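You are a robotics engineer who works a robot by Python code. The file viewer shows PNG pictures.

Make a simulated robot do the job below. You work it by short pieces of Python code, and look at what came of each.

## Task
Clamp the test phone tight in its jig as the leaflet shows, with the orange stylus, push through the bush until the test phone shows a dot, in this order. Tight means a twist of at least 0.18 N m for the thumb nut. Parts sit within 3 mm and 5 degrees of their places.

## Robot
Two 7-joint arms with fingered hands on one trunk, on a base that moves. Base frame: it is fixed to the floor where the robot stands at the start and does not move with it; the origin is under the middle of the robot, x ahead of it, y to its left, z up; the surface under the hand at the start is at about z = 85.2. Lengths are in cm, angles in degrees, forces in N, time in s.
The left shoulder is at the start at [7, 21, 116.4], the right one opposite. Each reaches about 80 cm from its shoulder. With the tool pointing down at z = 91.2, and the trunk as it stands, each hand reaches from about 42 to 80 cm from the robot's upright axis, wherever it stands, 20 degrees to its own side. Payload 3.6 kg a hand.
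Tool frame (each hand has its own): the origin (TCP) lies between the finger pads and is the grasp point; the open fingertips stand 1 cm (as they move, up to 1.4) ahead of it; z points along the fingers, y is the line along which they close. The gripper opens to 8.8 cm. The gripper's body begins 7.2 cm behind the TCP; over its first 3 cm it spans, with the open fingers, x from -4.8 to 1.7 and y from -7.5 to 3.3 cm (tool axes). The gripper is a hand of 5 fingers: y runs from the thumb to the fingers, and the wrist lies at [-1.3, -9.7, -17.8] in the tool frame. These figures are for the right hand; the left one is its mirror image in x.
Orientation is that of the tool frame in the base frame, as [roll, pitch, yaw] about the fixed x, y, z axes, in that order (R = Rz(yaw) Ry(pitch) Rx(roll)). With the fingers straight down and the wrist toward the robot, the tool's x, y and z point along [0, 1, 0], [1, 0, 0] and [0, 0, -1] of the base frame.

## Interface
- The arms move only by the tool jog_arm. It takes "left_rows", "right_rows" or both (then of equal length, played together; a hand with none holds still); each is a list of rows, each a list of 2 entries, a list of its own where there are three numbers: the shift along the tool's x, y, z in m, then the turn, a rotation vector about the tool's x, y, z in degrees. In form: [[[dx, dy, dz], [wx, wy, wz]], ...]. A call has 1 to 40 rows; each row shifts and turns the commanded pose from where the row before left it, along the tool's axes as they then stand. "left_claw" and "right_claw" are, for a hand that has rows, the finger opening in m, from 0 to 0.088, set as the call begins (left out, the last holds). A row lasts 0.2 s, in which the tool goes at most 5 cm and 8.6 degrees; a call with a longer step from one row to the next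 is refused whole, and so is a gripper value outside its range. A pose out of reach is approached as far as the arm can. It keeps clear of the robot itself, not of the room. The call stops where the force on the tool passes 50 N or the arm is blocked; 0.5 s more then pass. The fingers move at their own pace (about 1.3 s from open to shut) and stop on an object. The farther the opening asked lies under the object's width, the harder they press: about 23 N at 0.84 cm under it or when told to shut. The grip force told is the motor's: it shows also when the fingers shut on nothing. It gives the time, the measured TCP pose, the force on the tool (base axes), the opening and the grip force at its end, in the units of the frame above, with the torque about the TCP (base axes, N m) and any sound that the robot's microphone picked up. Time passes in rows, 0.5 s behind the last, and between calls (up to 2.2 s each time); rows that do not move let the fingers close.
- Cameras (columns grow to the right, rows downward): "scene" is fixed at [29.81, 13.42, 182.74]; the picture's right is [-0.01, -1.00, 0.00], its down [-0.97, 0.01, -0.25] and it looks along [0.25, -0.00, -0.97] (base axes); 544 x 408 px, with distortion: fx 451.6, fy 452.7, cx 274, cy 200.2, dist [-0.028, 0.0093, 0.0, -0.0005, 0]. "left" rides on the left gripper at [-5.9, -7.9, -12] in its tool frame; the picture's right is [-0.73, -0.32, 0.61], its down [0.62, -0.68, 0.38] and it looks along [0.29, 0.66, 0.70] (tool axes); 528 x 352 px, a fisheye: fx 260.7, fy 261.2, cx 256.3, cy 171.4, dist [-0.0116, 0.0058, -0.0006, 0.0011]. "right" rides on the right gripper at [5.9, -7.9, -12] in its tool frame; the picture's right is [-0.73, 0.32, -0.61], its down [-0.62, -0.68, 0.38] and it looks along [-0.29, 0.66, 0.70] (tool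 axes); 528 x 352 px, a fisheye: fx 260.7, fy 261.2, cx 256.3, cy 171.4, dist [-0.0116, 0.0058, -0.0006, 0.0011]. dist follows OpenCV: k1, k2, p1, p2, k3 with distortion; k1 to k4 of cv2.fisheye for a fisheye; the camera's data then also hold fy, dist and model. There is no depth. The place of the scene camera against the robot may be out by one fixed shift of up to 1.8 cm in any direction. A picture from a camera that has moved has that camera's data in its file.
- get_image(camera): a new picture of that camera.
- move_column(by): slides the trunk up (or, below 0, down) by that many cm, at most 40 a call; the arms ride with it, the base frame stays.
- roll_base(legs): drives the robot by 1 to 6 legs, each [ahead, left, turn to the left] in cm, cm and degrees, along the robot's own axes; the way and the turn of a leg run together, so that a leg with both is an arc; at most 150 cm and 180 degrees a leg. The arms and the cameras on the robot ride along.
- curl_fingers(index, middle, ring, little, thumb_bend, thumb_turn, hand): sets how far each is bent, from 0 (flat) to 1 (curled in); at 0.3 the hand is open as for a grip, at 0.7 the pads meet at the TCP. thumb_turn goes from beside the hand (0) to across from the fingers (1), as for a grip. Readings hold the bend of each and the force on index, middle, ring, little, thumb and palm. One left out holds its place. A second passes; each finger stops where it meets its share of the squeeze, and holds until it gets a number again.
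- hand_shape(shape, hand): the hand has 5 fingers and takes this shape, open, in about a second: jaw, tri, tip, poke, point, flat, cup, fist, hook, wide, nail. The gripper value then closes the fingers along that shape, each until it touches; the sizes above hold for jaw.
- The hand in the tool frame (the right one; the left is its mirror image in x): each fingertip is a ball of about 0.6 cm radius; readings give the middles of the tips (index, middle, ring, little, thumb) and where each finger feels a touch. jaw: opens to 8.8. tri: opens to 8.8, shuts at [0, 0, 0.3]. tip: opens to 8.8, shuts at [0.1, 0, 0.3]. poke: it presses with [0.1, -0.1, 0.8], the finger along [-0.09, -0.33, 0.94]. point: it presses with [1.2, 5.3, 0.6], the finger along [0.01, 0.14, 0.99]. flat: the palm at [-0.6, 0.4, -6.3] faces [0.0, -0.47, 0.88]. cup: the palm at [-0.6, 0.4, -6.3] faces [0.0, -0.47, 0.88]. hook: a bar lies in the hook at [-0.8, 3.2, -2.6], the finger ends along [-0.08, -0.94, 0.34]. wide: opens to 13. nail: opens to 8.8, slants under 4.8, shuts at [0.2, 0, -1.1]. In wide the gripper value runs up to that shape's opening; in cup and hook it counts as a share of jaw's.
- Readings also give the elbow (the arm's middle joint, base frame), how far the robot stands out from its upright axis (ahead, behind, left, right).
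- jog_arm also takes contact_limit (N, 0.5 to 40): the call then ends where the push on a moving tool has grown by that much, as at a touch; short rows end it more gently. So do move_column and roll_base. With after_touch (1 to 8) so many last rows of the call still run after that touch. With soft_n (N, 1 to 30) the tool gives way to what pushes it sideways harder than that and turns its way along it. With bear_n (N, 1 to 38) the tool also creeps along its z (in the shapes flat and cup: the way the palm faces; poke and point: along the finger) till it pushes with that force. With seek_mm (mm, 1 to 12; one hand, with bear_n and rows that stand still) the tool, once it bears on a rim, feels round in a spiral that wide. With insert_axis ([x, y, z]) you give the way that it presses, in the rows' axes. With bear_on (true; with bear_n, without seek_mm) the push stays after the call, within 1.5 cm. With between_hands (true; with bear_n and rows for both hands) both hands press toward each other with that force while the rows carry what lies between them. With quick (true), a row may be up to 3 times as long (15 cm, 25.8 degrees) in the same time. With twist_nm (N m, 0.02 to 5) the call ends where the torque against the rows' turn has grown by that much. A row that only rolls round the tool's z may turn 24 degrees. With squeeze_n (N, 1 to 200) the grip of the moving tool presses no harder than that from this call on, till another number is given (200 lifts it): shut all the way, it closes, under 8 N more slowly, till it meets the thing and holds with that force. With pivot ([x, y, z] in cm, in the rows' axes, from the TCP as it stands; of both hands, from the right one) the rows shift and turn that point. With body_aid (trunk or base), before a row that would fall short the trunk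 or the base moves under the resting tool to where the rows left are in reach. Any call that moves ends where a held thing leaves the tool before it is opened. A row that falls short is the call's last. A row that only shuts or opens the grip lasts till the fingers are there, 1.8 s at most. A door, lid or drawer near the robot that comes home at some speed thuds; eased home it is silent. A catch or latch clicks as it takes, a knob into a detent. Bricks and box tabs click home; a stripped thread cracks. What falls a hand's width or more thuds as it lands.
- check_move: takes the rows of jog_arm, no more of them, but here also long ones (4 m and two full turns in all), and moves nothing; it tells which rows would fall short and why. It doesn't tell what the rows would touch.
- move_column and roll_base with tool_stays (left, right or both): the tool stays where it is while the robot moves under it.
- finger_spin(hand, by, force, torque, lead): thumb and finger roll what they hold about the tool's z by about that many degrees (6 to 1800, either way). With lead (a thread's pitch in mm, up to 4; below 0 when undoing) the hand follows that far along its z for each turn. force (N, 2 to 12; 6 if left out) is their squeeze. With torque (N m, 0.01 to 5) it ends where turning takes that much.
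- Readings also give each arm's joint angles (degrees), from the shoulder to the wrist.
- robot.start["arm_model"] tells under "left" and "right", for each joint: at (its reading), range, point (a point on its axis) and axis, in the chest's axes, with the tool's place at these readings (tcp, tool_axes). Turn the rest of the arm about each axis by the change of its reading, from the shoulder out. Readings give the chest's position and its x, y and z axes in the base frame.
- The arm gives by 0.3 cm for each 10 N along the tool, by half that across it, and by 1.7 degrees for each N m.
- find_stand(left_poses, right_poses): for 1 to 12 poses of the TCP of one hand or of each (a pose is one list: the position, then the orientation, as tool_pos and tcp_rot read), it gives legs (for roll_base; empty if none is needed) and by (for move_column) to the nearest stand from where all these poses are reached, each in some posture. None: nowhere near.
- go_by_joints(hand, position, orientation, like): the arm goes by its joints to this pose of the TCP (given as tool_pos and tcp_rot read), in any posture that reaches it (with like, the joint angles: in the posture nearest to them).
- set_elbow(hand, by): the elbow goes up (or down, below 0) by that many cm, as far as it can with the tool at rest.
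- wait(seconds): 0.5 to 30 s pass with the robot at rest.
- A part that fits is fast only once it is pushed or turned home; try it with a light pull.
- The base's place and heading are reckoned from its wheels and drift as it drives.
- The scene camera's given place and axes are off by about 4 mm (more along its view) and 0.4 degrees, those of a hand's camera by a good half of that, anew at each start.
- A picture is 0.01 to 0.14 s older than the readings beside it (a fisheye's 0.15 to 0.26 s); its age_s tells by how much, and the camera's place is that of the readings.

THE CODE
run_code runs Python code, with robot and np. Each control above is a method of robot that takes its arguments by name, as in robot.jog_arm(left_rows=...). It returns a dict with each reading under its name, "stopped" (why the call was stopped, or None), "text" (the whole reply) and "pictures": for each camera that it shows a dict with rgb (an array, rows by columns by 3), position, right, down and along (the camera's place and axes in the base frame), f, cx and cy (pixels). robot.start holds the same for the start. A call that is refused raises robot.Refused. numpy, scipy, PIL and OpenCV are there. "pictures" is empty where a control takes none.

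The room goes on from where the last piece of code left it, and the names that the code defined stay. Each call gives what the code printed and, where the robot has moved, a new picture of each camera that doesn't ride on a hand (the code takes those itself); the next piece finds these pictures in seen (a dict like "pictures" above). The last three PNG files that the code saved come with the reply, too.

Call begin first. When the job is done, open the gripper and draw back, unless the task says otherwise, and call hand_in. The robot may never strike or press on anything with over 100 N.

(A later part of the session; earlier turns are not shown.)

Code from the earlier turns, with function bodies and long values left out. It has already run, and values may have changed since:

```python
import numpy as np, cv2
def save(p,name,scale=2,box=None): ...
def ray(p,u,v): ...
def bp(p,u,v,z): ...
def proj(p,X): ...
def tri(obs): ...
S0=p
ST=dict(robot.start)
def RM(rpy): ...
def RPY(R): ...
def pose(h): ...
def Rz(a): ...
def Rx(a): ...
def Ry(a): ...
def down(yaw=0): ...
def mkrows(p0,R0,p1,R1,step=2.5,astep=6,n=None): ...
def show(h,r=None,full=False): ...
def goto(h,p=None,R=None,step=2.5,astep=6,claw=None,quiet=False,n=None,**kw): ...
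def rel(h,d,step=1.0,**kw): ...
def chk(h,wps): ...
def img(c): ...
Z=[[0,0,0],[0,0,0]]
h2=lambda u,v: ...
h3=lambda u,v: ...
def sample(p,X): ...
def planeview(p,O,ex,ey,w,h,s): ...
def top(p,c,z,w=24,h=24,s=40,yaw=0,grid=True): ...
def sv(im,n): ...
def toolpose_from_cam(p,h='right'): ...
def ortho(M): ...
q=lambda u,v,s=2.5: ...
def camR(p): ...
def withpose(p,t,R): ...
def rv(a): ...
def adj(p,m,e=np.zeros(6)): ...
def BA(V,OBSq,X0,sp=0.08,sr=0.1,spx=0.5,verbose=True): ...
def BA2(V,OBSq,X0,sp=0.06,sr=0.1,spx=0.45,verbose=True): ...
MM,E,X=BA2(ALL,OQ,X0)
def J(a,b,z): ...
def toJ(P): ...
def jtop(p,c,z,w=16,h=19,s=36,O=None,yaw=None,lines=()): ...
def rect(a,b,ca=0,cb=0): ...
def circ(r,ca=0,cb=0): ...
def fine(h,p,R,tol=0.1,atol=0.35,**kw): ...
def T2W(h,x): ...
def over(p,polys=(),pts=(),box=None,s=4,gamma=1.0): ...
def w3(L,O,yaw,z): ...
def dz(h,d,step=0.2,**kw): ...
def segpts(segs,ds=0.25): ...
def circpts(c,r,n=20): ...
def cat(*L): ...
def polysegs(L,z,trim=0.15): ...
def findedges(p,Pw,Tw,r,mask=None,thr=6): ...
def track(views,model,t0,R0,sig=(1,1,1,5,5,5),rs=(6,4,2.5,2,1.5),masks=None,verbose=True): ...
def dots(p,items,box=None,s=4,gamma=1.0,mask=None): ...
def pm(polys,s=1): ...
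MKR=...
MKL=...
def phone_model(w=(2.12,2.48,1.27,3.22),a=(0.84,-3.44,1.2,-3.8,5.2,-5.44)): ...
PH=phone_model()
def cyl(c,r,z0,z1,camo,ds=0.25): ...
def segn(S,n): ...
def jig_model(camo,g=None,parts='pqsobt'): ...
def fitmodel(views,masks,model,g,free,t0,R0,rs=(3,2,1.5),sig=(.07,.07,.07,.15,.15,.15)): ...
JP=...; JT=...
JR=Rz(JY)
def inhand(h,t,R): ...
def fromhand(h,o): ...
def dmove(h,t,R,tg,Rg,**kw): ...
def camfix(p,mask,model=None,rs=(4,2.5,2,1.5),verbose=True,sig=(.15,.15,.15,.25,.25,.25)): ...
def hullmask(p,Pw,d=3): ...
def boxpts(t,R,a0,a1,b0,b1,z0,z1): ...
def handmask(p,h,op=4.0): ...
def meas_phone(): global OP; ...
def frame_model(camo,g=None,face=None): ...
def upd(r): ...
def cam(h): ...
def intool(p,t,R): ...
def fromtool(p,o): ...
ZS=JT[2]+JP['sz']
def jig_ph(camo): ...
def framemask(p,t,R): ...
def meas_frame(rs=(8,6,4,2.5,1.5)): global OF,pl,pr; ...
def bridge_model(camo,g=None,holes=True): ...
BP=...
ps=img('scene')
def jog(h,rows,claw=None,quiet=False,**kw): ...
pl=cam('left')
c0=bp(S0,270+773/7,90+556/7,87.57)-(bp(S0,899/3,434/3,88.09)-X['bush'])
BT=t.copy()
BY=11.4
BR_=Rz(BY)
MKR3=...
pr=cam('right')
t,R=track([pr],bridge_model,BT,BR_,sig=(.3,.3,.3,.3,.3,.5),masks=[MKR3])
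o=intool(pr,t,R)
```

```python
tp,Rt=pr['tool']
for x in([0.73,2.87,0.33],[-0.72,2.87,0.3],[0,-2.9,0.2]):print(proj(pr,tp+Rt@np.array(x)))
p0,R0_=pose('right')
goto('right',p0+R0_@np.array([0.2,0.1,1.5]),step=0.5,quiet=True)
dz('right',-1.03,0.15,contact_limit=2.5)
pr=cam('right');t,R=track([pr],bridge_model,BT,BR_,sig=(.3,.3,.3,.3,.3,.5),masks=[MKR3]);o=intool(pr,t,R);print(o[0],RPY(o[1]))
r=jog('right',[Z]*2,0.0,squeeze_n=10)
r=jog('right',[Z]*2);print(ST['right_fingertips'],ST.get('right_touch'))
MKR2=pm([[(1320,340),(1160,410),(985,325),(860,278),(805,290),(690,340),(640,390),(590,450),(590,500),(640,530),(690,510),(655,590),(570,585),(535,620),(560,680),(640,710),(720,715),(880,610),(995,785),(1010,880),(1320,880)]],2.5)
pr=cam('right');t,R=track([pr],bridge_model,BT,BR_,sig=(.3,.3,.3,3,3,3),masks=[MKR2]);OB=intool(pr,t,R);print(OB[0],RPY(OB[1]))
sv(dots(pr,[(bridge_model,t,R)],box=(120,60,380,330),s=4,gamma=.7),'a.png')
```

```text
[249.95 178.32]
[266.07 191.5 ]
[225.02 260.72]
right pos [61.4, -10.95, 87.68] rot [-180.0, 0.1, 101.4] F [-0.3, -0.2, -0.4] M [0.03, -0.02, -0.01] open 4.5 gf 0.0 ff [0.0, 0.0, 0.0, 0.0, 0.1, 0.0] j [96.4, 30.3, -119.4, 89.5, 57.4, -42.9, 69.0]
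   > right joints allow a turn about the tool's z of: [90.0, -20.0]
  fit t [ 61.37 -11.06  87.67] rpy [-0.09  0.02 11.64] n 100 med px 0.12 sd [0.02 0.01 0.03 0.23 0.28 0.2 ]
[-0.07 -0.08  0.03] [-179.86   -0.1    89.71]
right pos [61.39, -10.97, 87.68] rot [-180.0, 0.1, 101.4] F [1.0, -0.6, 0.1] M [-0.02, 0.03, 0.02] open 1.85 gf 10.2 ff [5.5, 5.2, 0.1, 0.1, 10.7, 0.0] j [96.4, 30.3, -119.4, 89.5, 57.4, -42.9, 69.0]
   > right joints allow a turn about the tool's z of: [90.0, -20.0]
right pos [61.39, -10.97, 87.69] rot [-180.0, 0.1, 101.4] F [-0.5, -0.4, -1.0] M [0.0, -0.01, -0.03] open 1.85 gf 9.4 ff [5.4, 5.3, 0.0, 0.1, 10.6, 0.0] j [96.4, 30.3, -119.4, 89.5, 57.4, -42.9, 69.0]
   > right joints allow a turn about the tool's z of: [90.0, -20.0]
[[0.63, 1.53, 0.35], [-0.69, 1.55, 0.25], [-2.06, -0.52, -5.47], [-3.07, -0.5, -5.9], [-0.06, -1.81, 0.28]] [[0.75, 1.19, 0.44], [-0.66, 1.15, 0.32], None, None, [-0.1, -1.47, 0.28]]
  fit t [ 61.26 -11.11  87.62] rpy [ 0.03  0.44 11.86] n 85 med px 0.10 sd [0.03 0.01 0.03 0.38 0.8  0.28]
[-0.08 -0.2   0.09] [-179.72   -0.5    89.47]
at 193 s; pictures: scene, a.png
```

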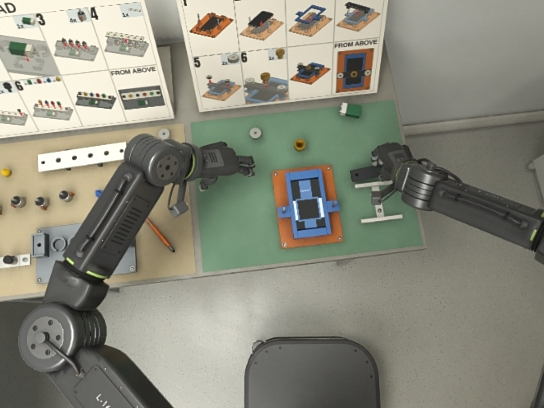

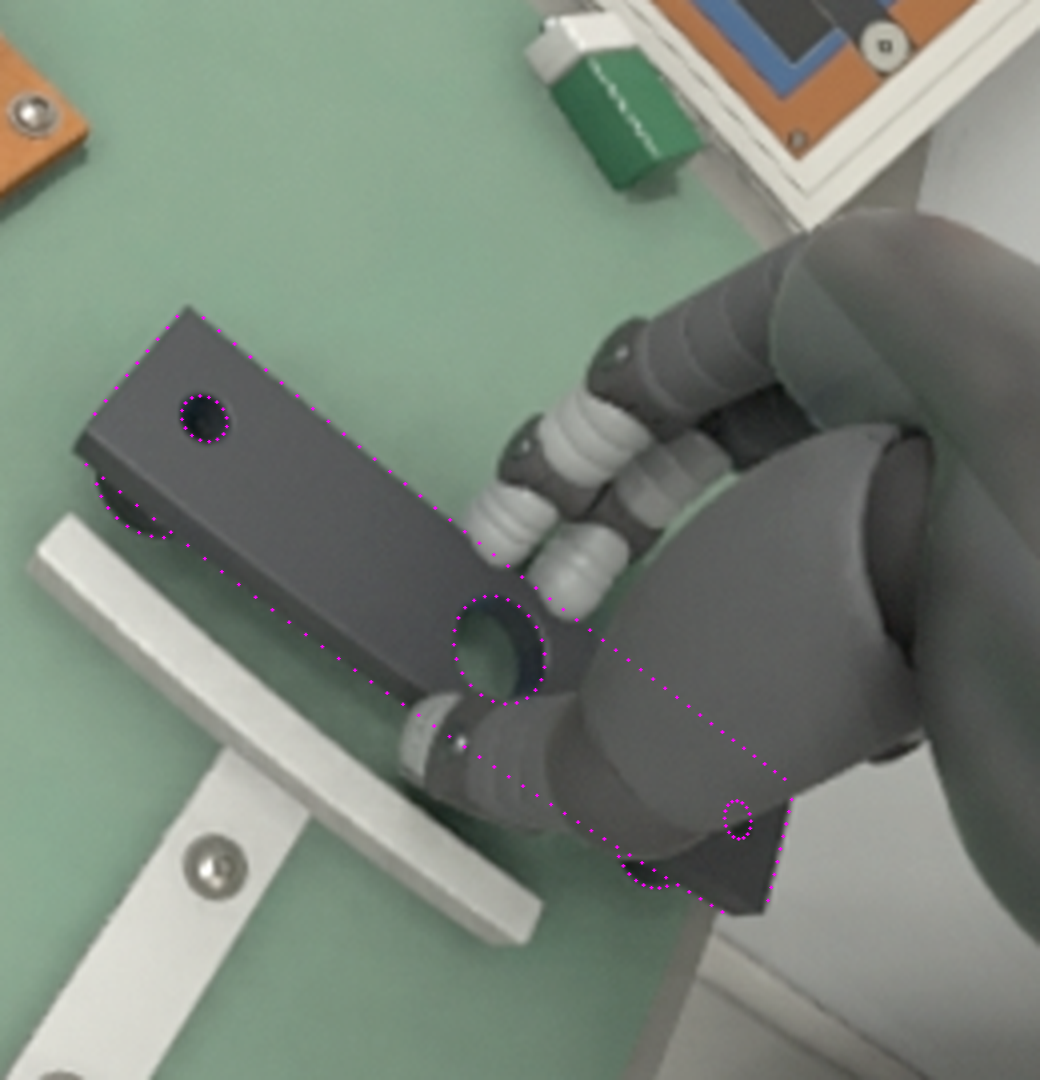

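```python
dz('right',1.5,0.3,quiet=True)
dz('right',6.5,1.0)
pr=cam('right');t,R=track([pr],bridge_model,*fromtool(pr,OB),sig=(.3,.3,.3,3,3,3),masks=[MKR2]);OB=intool(pr,t,R);print(OB[0],RPY(OB[1]))
BP['h']=2.2;BP['th']=0.78
dmove('right',t,R,J(JP['sa'],0,95.4),JR,step=1.2)
FRT=J(JP['sa']-0.05,-0.05,88.38)
def jig_all(camo):
    A=jig_model(camo,parts='pst');P,T=PH;k=np.abs(P[:,1])<2.3
    o=toJ(FRT);o[2]-=JT[2];Fp,Ft=frame_model(camo-o)
    k2=np.hypot(Fp[:,0],np.abs(Fp[:,1])-5.4)>0.5
    return cat(A,(P[k]+np.array([0.04,0.03,87.85-JT[2]]),T[k]),(Fp[k2]+o,Ft[k2]))
def meas_bridge(rs=(6,4,2.5,1.5)):
    global OB,pl,pr
    pl=cam('left');pr=cam('right')
    t,R=track([pr],bridge_model,*fromtool(pr,OB),sig=(.3,.3,.3,3,3,3),rs=rs,masks=[MKR2],verbose=False);OB=intool(pr,t,R);print('inhand',OB[0],RPY(OB[1]))
    bm=lambda p:hullmask(p,boxpts(t,R,-1.3,1.3,-6.6,6.6,-2.2,0),3)
    hm=handmask(pl,'right',1.7);o=pr
    pl=camfix(pl,MKL|bm(pl)|hm,jig_all,rs=(5,3,2,1.5));pr=camfix(pr,MKR2|bm(pr),jig_all,rs=(5,3,2,1.5))
    dR=camR(pr)@camR(o).T;t=pr['position']+dR@(t-o['position']);R=dR@R
    print('right only',toJ(t)-[JP['sa'],0,0],RPY(JR.T@R))
    t,R=track([pl,pr],bridge_model,t,R,masks=[MKL|hm,MKR2],sig=(.3,.3,.3,2,2,2),rs=(3,2,1.5))
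    print('both',toJ(t)-[JP['sa'],0,0],RPY(JR.T@R))
    for sg in(1,-1):
        hb=t+R@np.array([0,sg*5.4,-2.2]);print(' hole',sg,'bottom minus stud top',toJ(hb)-[JP['sa'],sg*JP['sb'],ZS])
    sv(dots(pr,[(bridge_model,t,R),(jig_all,JT,JR)],box=(60,60,380,352),gamma=.7),'a.png');sv(dots(pl,[(bridge_model,t,R),(jig_all,JT,JR)],box=(220,0,430,210),s=6,gamma=.7),'b.png')
    return t,R
t,R=meas_bridge()
```

```text
right pos [61.42, -11.03, 95.52] rot [-180.0, 0.1, 101.4] F [-0.1, 0.8, -0.2] M [0.0, 0.0, 0.01] open 1.85 gf 9.6 ff [5.4, 5.2, 0.0, 0.1, 10.7, 0.1] j [105.1, 32.8, -116.5, 93.2, 68.0, -48.5, 61.8]
   > right joints allow a turn about the tool's z of: [90.0, -90.0]
  fit t [ 61.2  -11.28  95.58] rpy [-0.24  0.77 11.57] n 84 med px 0.07 sd [0.03 0.01 0.03 0.38 0.77 0.29]
[-0.08 -0.18  0.12] [-179.85   -0.75   89.61]
right pos [52.6, 5.5, 95.49] rot [179.4, 0.0, 96.3] F [0.5, 0.5, -1.1] M [-0.01, 0.03, 0.0] open 1.86 gf 10.5 ff [5.7, 5.3, 0.0, 0.0, 11.1, 0.0] j [104.9, 10.6, -111.7, 99.9, 61.2, -66.6, 93.9]
   > right joints allow a turn about the tool's z of: [70.0, -130.0]
inhand [-0.04 -0.11  0.18] [179.48  -0.41  90.71]
  fit t [53.67  5.2  86.06] rpy [-0.06 -0.23  6.72] n 323 med px 0.16 sd [0.01 0.03 0.03 0.18 0.14 0.12]
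  fit t [53.52  5.52 85.97] rpy [-0.07 -0.05  6.48] n 213 med px 0.15 sd [0.01 0.01 0.03 0.17 0.16 0.15]
right only [ 0.21 -0.01 95.27] [-0.46 -0.2  -1.01]
  fit t [52.49  5.07 95.38] rpy [ 0.74 -0.89  6.21] n 130 med px 0.35 sd [0.02 0.01 0.03 0.25 0.86 0.28]
both [ 0.14 -0.02 95.38] [ 0.74 -0.89 -0.5 ]
 hole 1 bottom minus stud top [ 0.22 -0.    1.62]
 hole -1 bottom minus stud top [0.13 0.01 1.48]
at 200 s; pictures: scene, a.png, b.png
```

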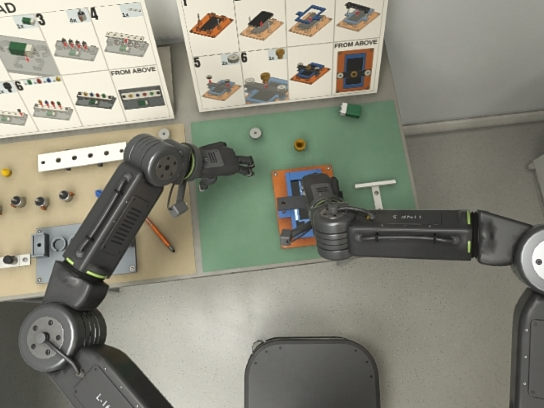

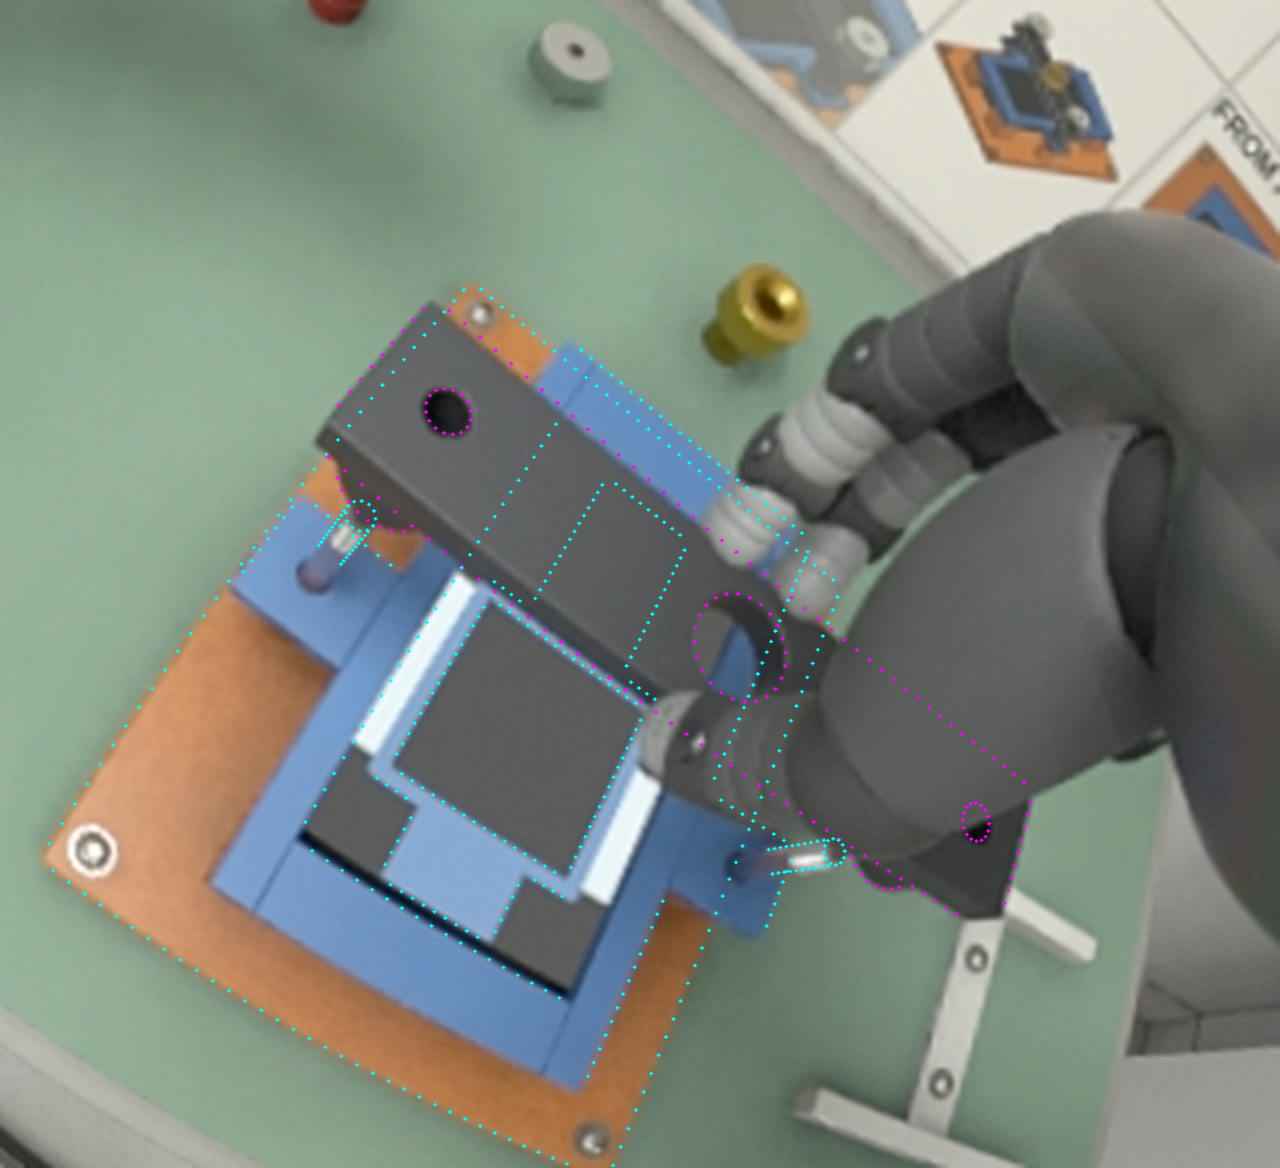

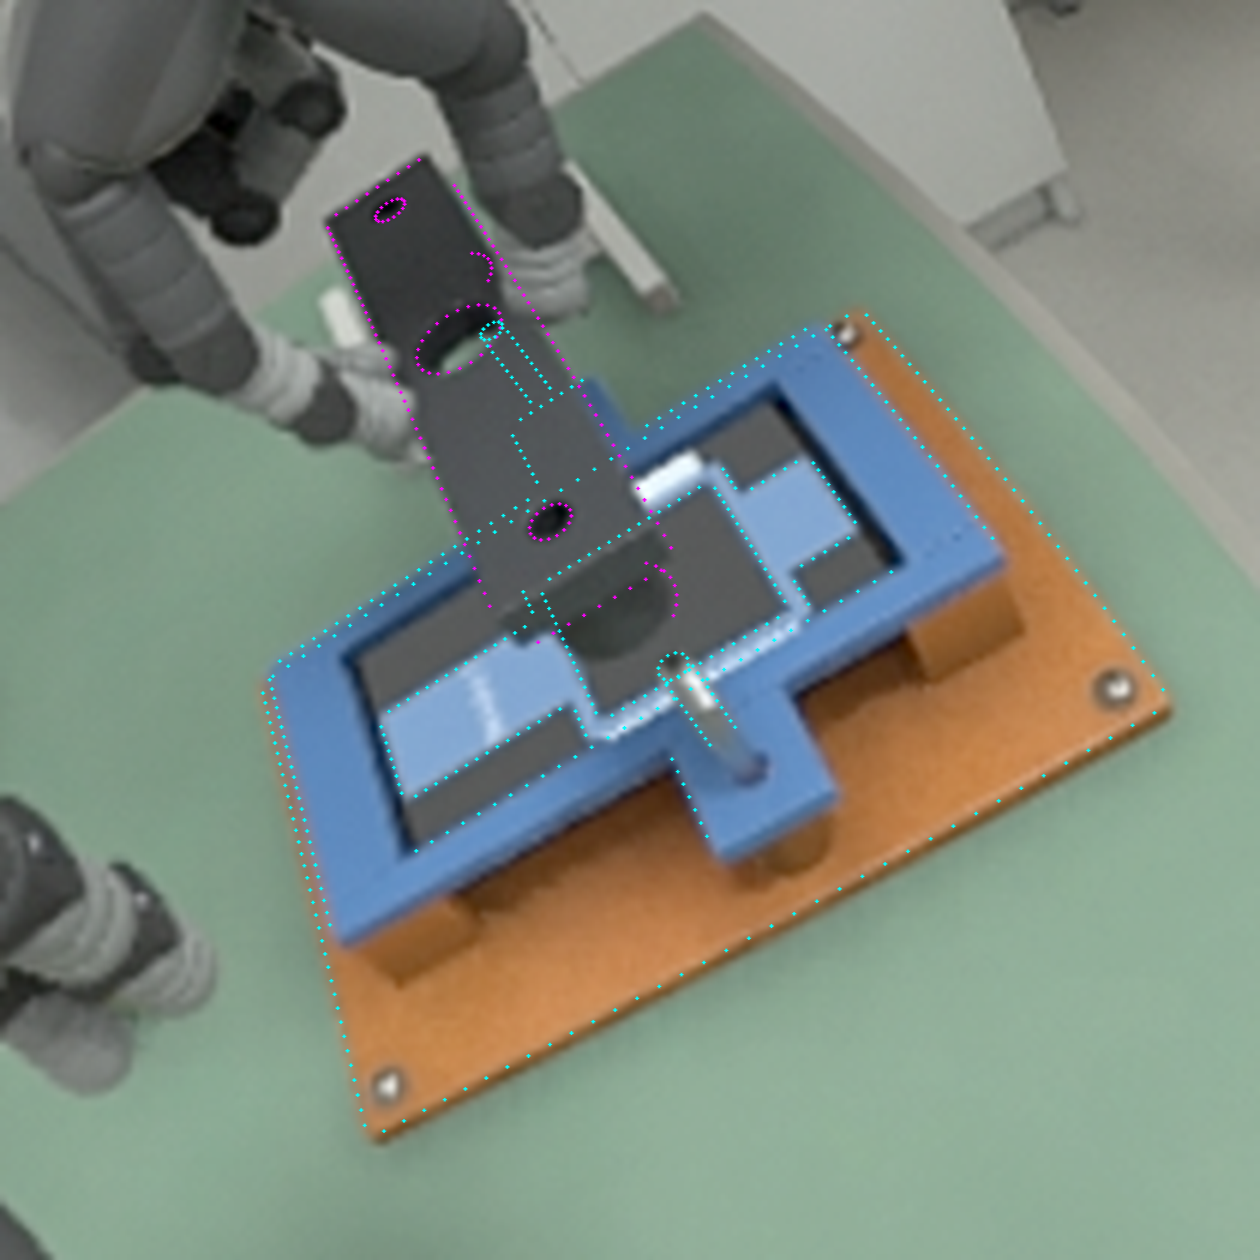

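```python
BP['th']=0.71;BP['h']=2.15
def handmask(p,h,op=4.0):
    t,R=pose(h);sx=1 if h=='right' else -1
    m=hullmask(p,boxpts(t,R,-1.4,1.4,op-.4,op+1.5,-5,1),1)|hullmask(p,boxpts(t,R,-.8,.8,-op-1.2,-op+.4,-5,1),1)|hullmask(p,boxpts(t,R,-4.3*sx,2*sx,-6,4.5,-12,-4.5),1)
    return m
t,R=meas_bridge()
dmove('right',t,R,J(JP['sa'],0,ZS+2.2+0.35),JR,step=0.3,astep=0.3)
jog('right',[Z]*2,quiet=True)
t,R=meas_bridge()
```

```text
inhand [-0.05 -0.18  0.12] [179.99  -0.16  90.52]
  fit t [53.67  5.2  86.06] rpy [-0.07 -0.22  6.71] n 326 med px 0.16 sd [0.01 0.03 0.03 0.18 0.14 0.12]
  fit t [53.52  5.52 85.97] rpy [-0.07 -0.04  6.47] n 210 med px 0.15 sd [0.01 0.01 0.03 0.17 0.16 0.15]
right only [ 0.14 -0.01 95.33] [ 0.04 -0.46 -0.81]
  fit t [52.49  5.07 95.38] rpy [ 0.49 -1.21  6.38] n 184 med px 0.28 sd [0.01 0.01 0.02 0.2  0.78 0.18]
both [ 0.14 -0.02 95.38] [ 0.49 -1.21 -0.33]
 hole 1 bottom minus stud top [ 0.21 -0.01  1.6 ]
 hole -1 bottom minus stud top [0.15 0.01 1.51]
right pos [52.51, 5.58, 94.27] rot [-179.4, 0.5, 96.9] F [-0.3, -0.1, -0.3] M [-0.02, 0.03, 0.03] open 1.86 gf 10.0 ff [5.7, 5.3, 0.0, 0.0, 11.0, 0.1] j [104.4, 9.8, -113.1, 98.8, 62.0, -65.2, 93.2]
   > right joints allow a turn about the tool's z of: [60.0, -120.0]
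inhand [-0.05 -0.19  0.11] [-179.99    0.18   90.57]
  fit t [53.67  5.18 86.07] rpy [-0.07 -0.26  6.72] n 303 med px 0.15 sd [0.01 0.03 0.03 0.18 0.15 0.13]
  fit t [53.57  5.4  85.99] rpy [-0.11  0.    6.68] n 192 med px 0.14 sd [0.01 0.01 0.02 0.17 0.15 0.13]
right only [-0.    0.24 94.09] [-0.53  0.36 -0.44]
  fit t [52.32  5.31 94.1 ] rpy [-0.37  0.17  6.35] n 166 med px 0.18 sd [0.01 0.01 0.02 0.22 0.69 0.17]
both [-0.01  0.24 94.1 ] [-0.37  0.17 -0.36]
 hole 1 bottom minus stud top [0.02 0.21 0.23]
 hole -1 bottom minus stud top [-0.05  0.23  0.3 ]
at 202 s; pictures: scene, a.png, b.png
```

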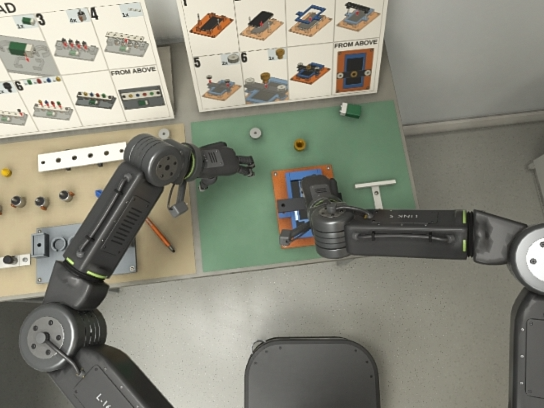

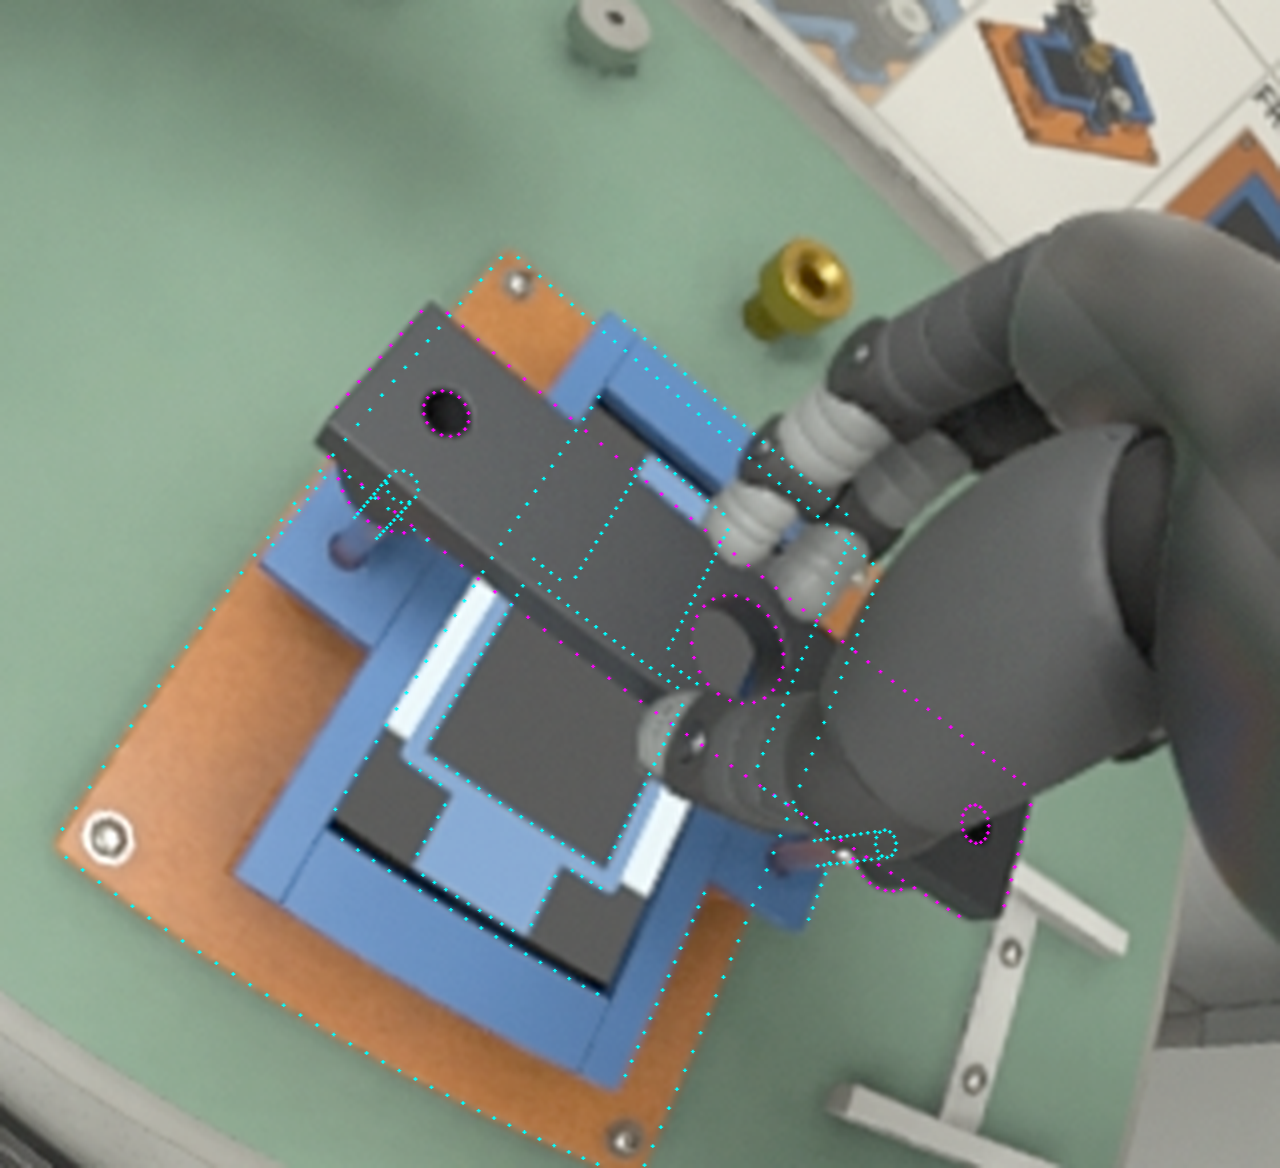

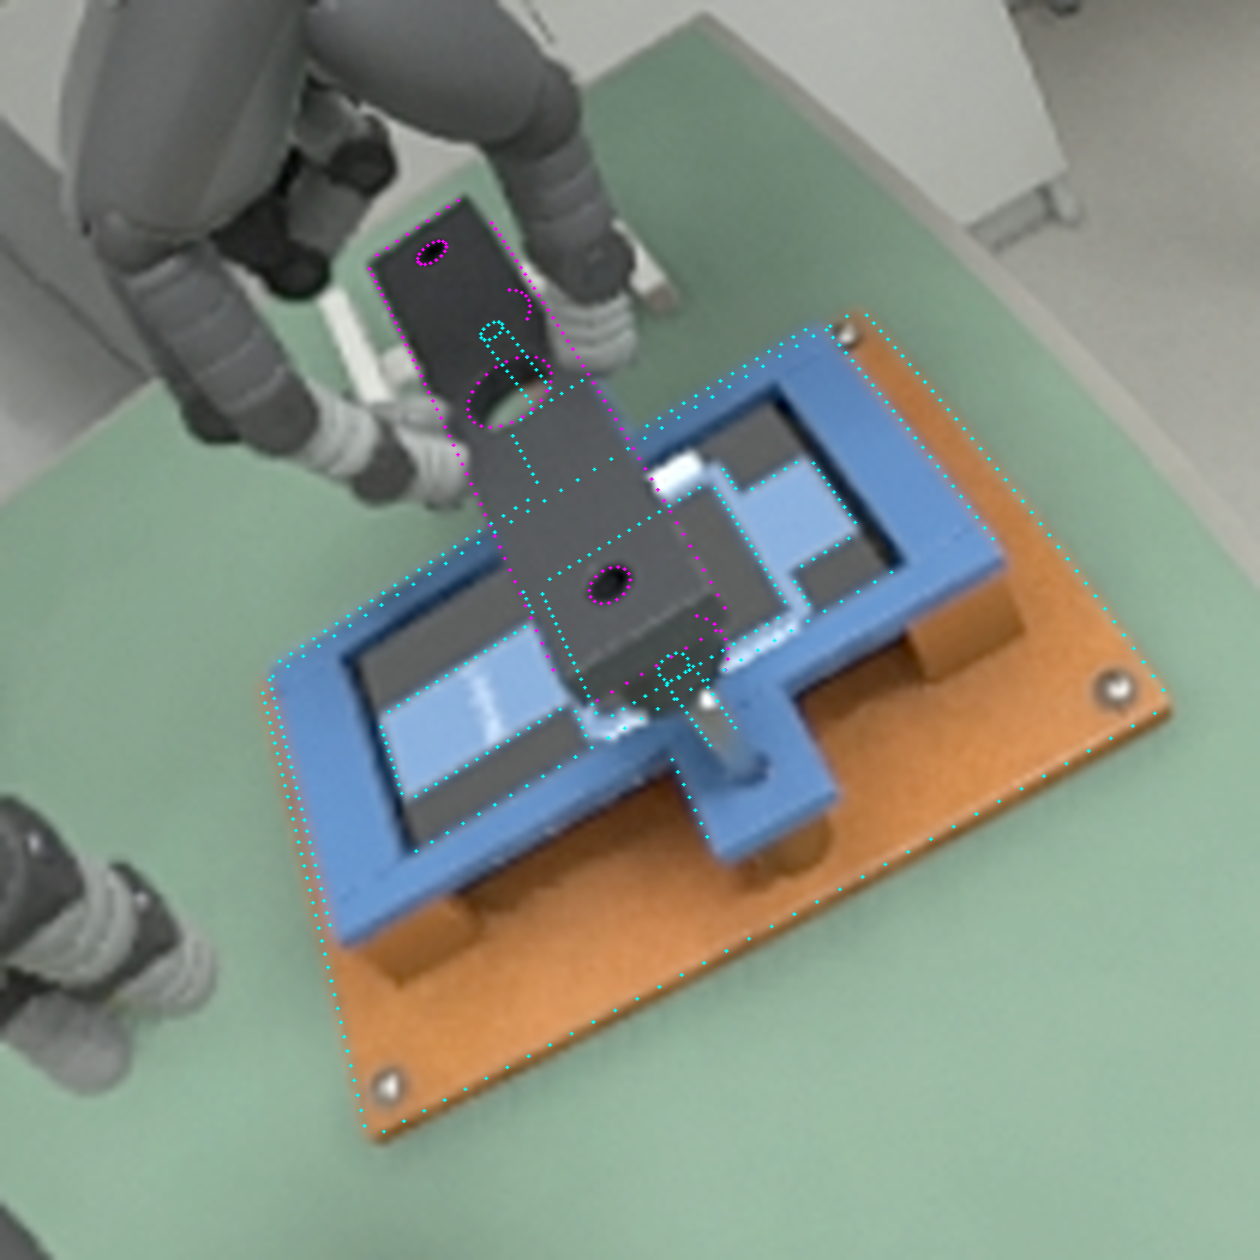

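```python
for i in range(3):
    e=t+R@np.array([0,0,-2.2])-J(JP['sa'],0,0);e[2]=0
    if np.linalg.norm(e)<0.05:break
    rel('right',-e,step=0.1,quiet=True);jog('right',[Z]*2,quiet=True)
    t,R=meas_bridge()
```

```text
inhand [-0.05 -0.19  0.11] [180.     0.14  90.58]
  fit t [53.67  5.18 86.07] rpy [-0.07 -0.26  6.73] n 307 med px 0.15 sd [0.01 0.03 0.03 0.18 0.15 0.13]
  fit t [53.6   5.38 86.07] rpy [-0.06 -0.05  6.63] n 196 med px 0.15 sd [0.01 0.01 0.02 0.17 0.15 0.13]
right only [ 0.01  0.06 94.03] [-0.46  0.43 -0.49]
  fit t [52.35  5.13 94.02] rpy [-0.37  0.29  6.3 ] n 165 med px 0.15 sd [0.01 0.01 0.02 0.23 0.68 0.17]
both [ 0.01  0.05 94.02] [-0.37  0.29 -0.41]
 hole 1 bottom minus stud top [0.04 0.03 0.16]
 hole -1 bottom minus stud top [-0.04  0.05  0.23]
at 203 s; pictures: scene, a.png, b.png
```

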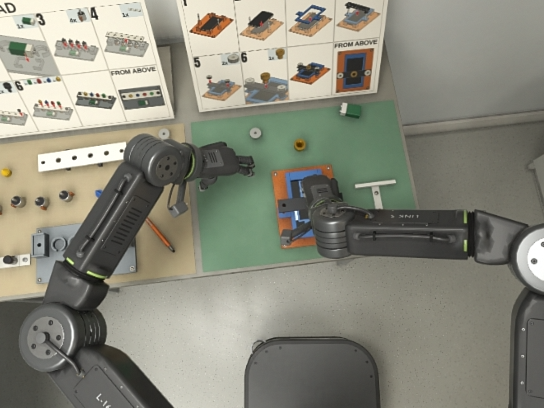

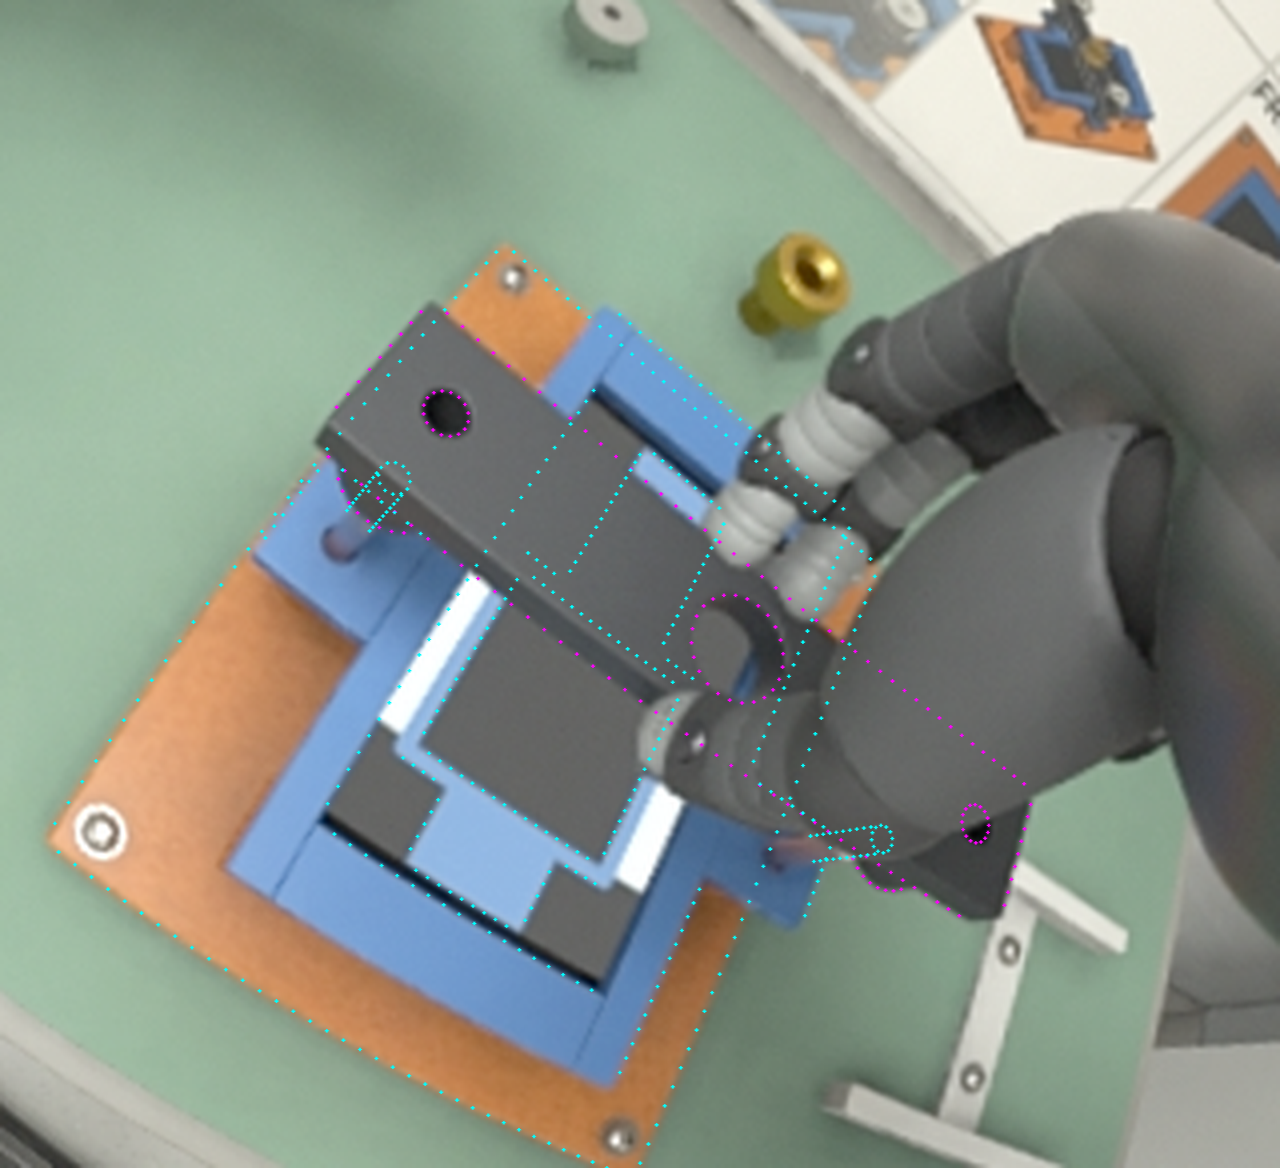

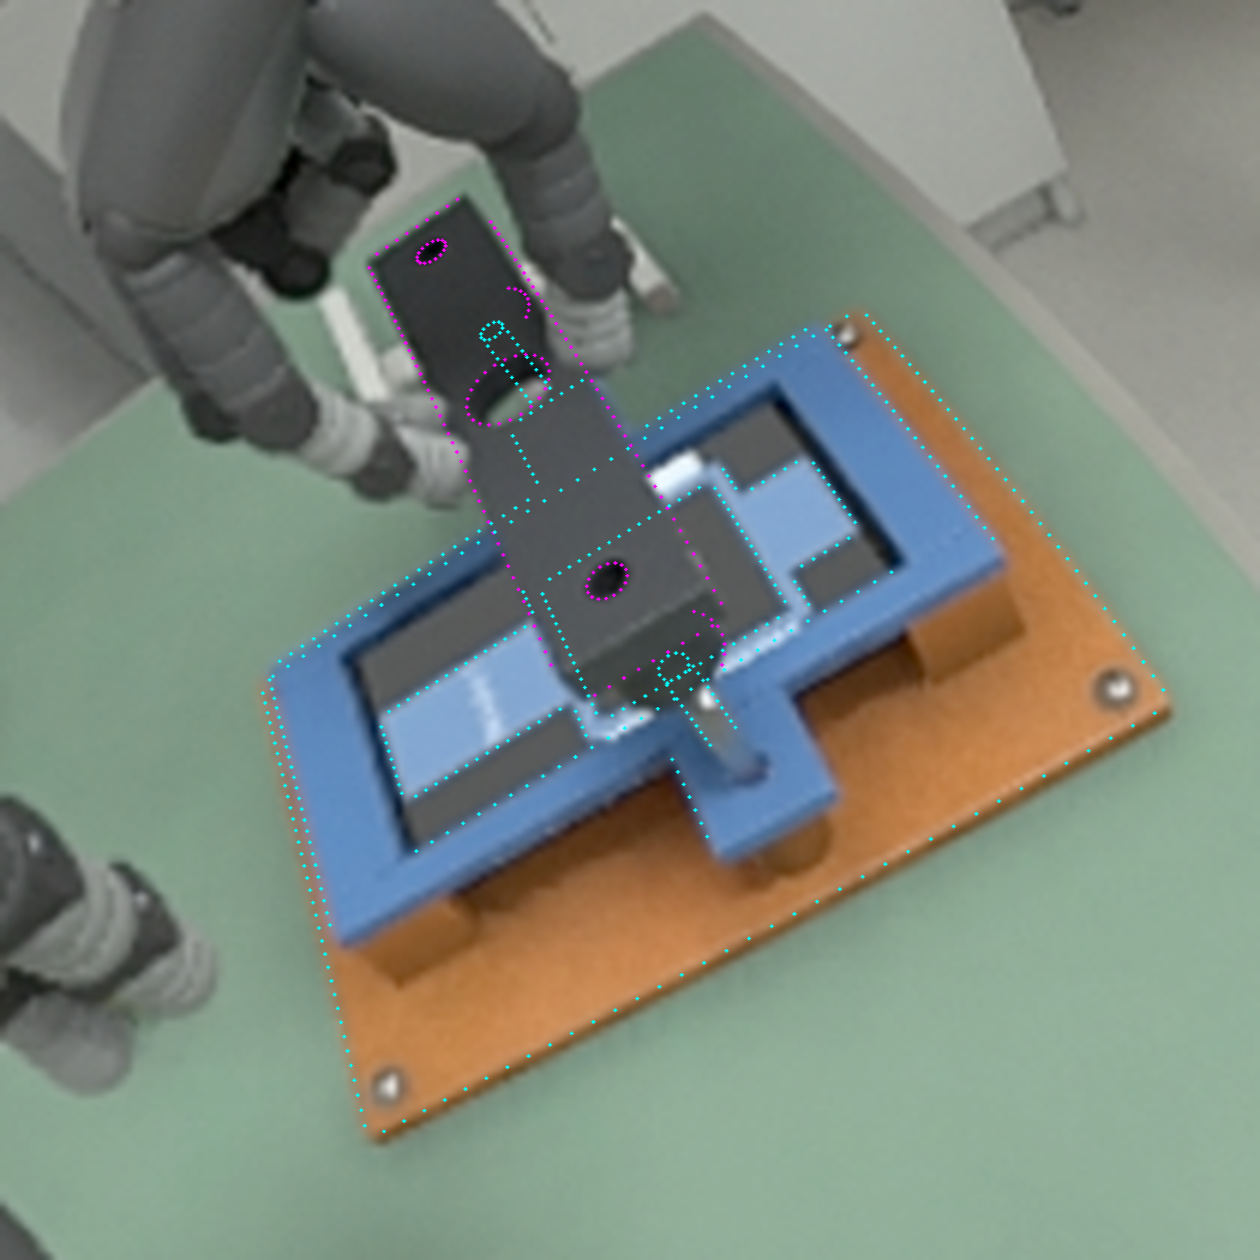

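```python
rel('right',[0,-0.03,0],quiet=True)
r=dz('right',-0.8,0.08,contact_limit=2.5)
t,R=meas_bridge()
```

```text
right pos [52.47, 5.36, 93.37] rot [-179.4, 0.6, 96.8] F [1.1, -0.3, -0.6] M [-0.02, -0.01, -0.01] open 1.86 gf 10.5 ff [5.5, 5.3, 0.0, 0.0, 11.0, 0.1] j [103.4, 9.9, -113.6, 98.8, 60.7, -64.9, 93.8]
   > right joints allow a turn about the tool's z of: [70.0, -120.0]
inhand [-0.05 -0.19  0.11] [179.67   0.51  90.38]
  fit t [53.68  5.17 86.07] rpy [-0.05 -0.26  6.73] n 295 med px 0.16 sd [0.01 0.03 0.03 0.19 0.16 0.13]
  fit t [53.71  5.36 85.96] rpy [-0.12 -0.02  6.67] n 192 med px 0.15 sd [0.01 0.01 0.02 0.17 0.14 0.12]
right only [-0.06  0.05 93.31] [-0.85  0.06 -0.24]
  fit t [52.27  5.11 93.33] rpy [-0.5  -0.12  6.61] n 158 med px 0.24 sd [0.02 0.01 0.02 0.28 0.69 0.2 ]
both [-0.07  0.04 93.33] [-0.5  -0.12 -0.1 ]
 hole 1 bottom minus stud top [-0.06  0.02 -0.55]
 hole -1 bottom minus stud top [-0.08  0.03 -0.45]
at 206 s; pictures: scene, a.png, b.png
```

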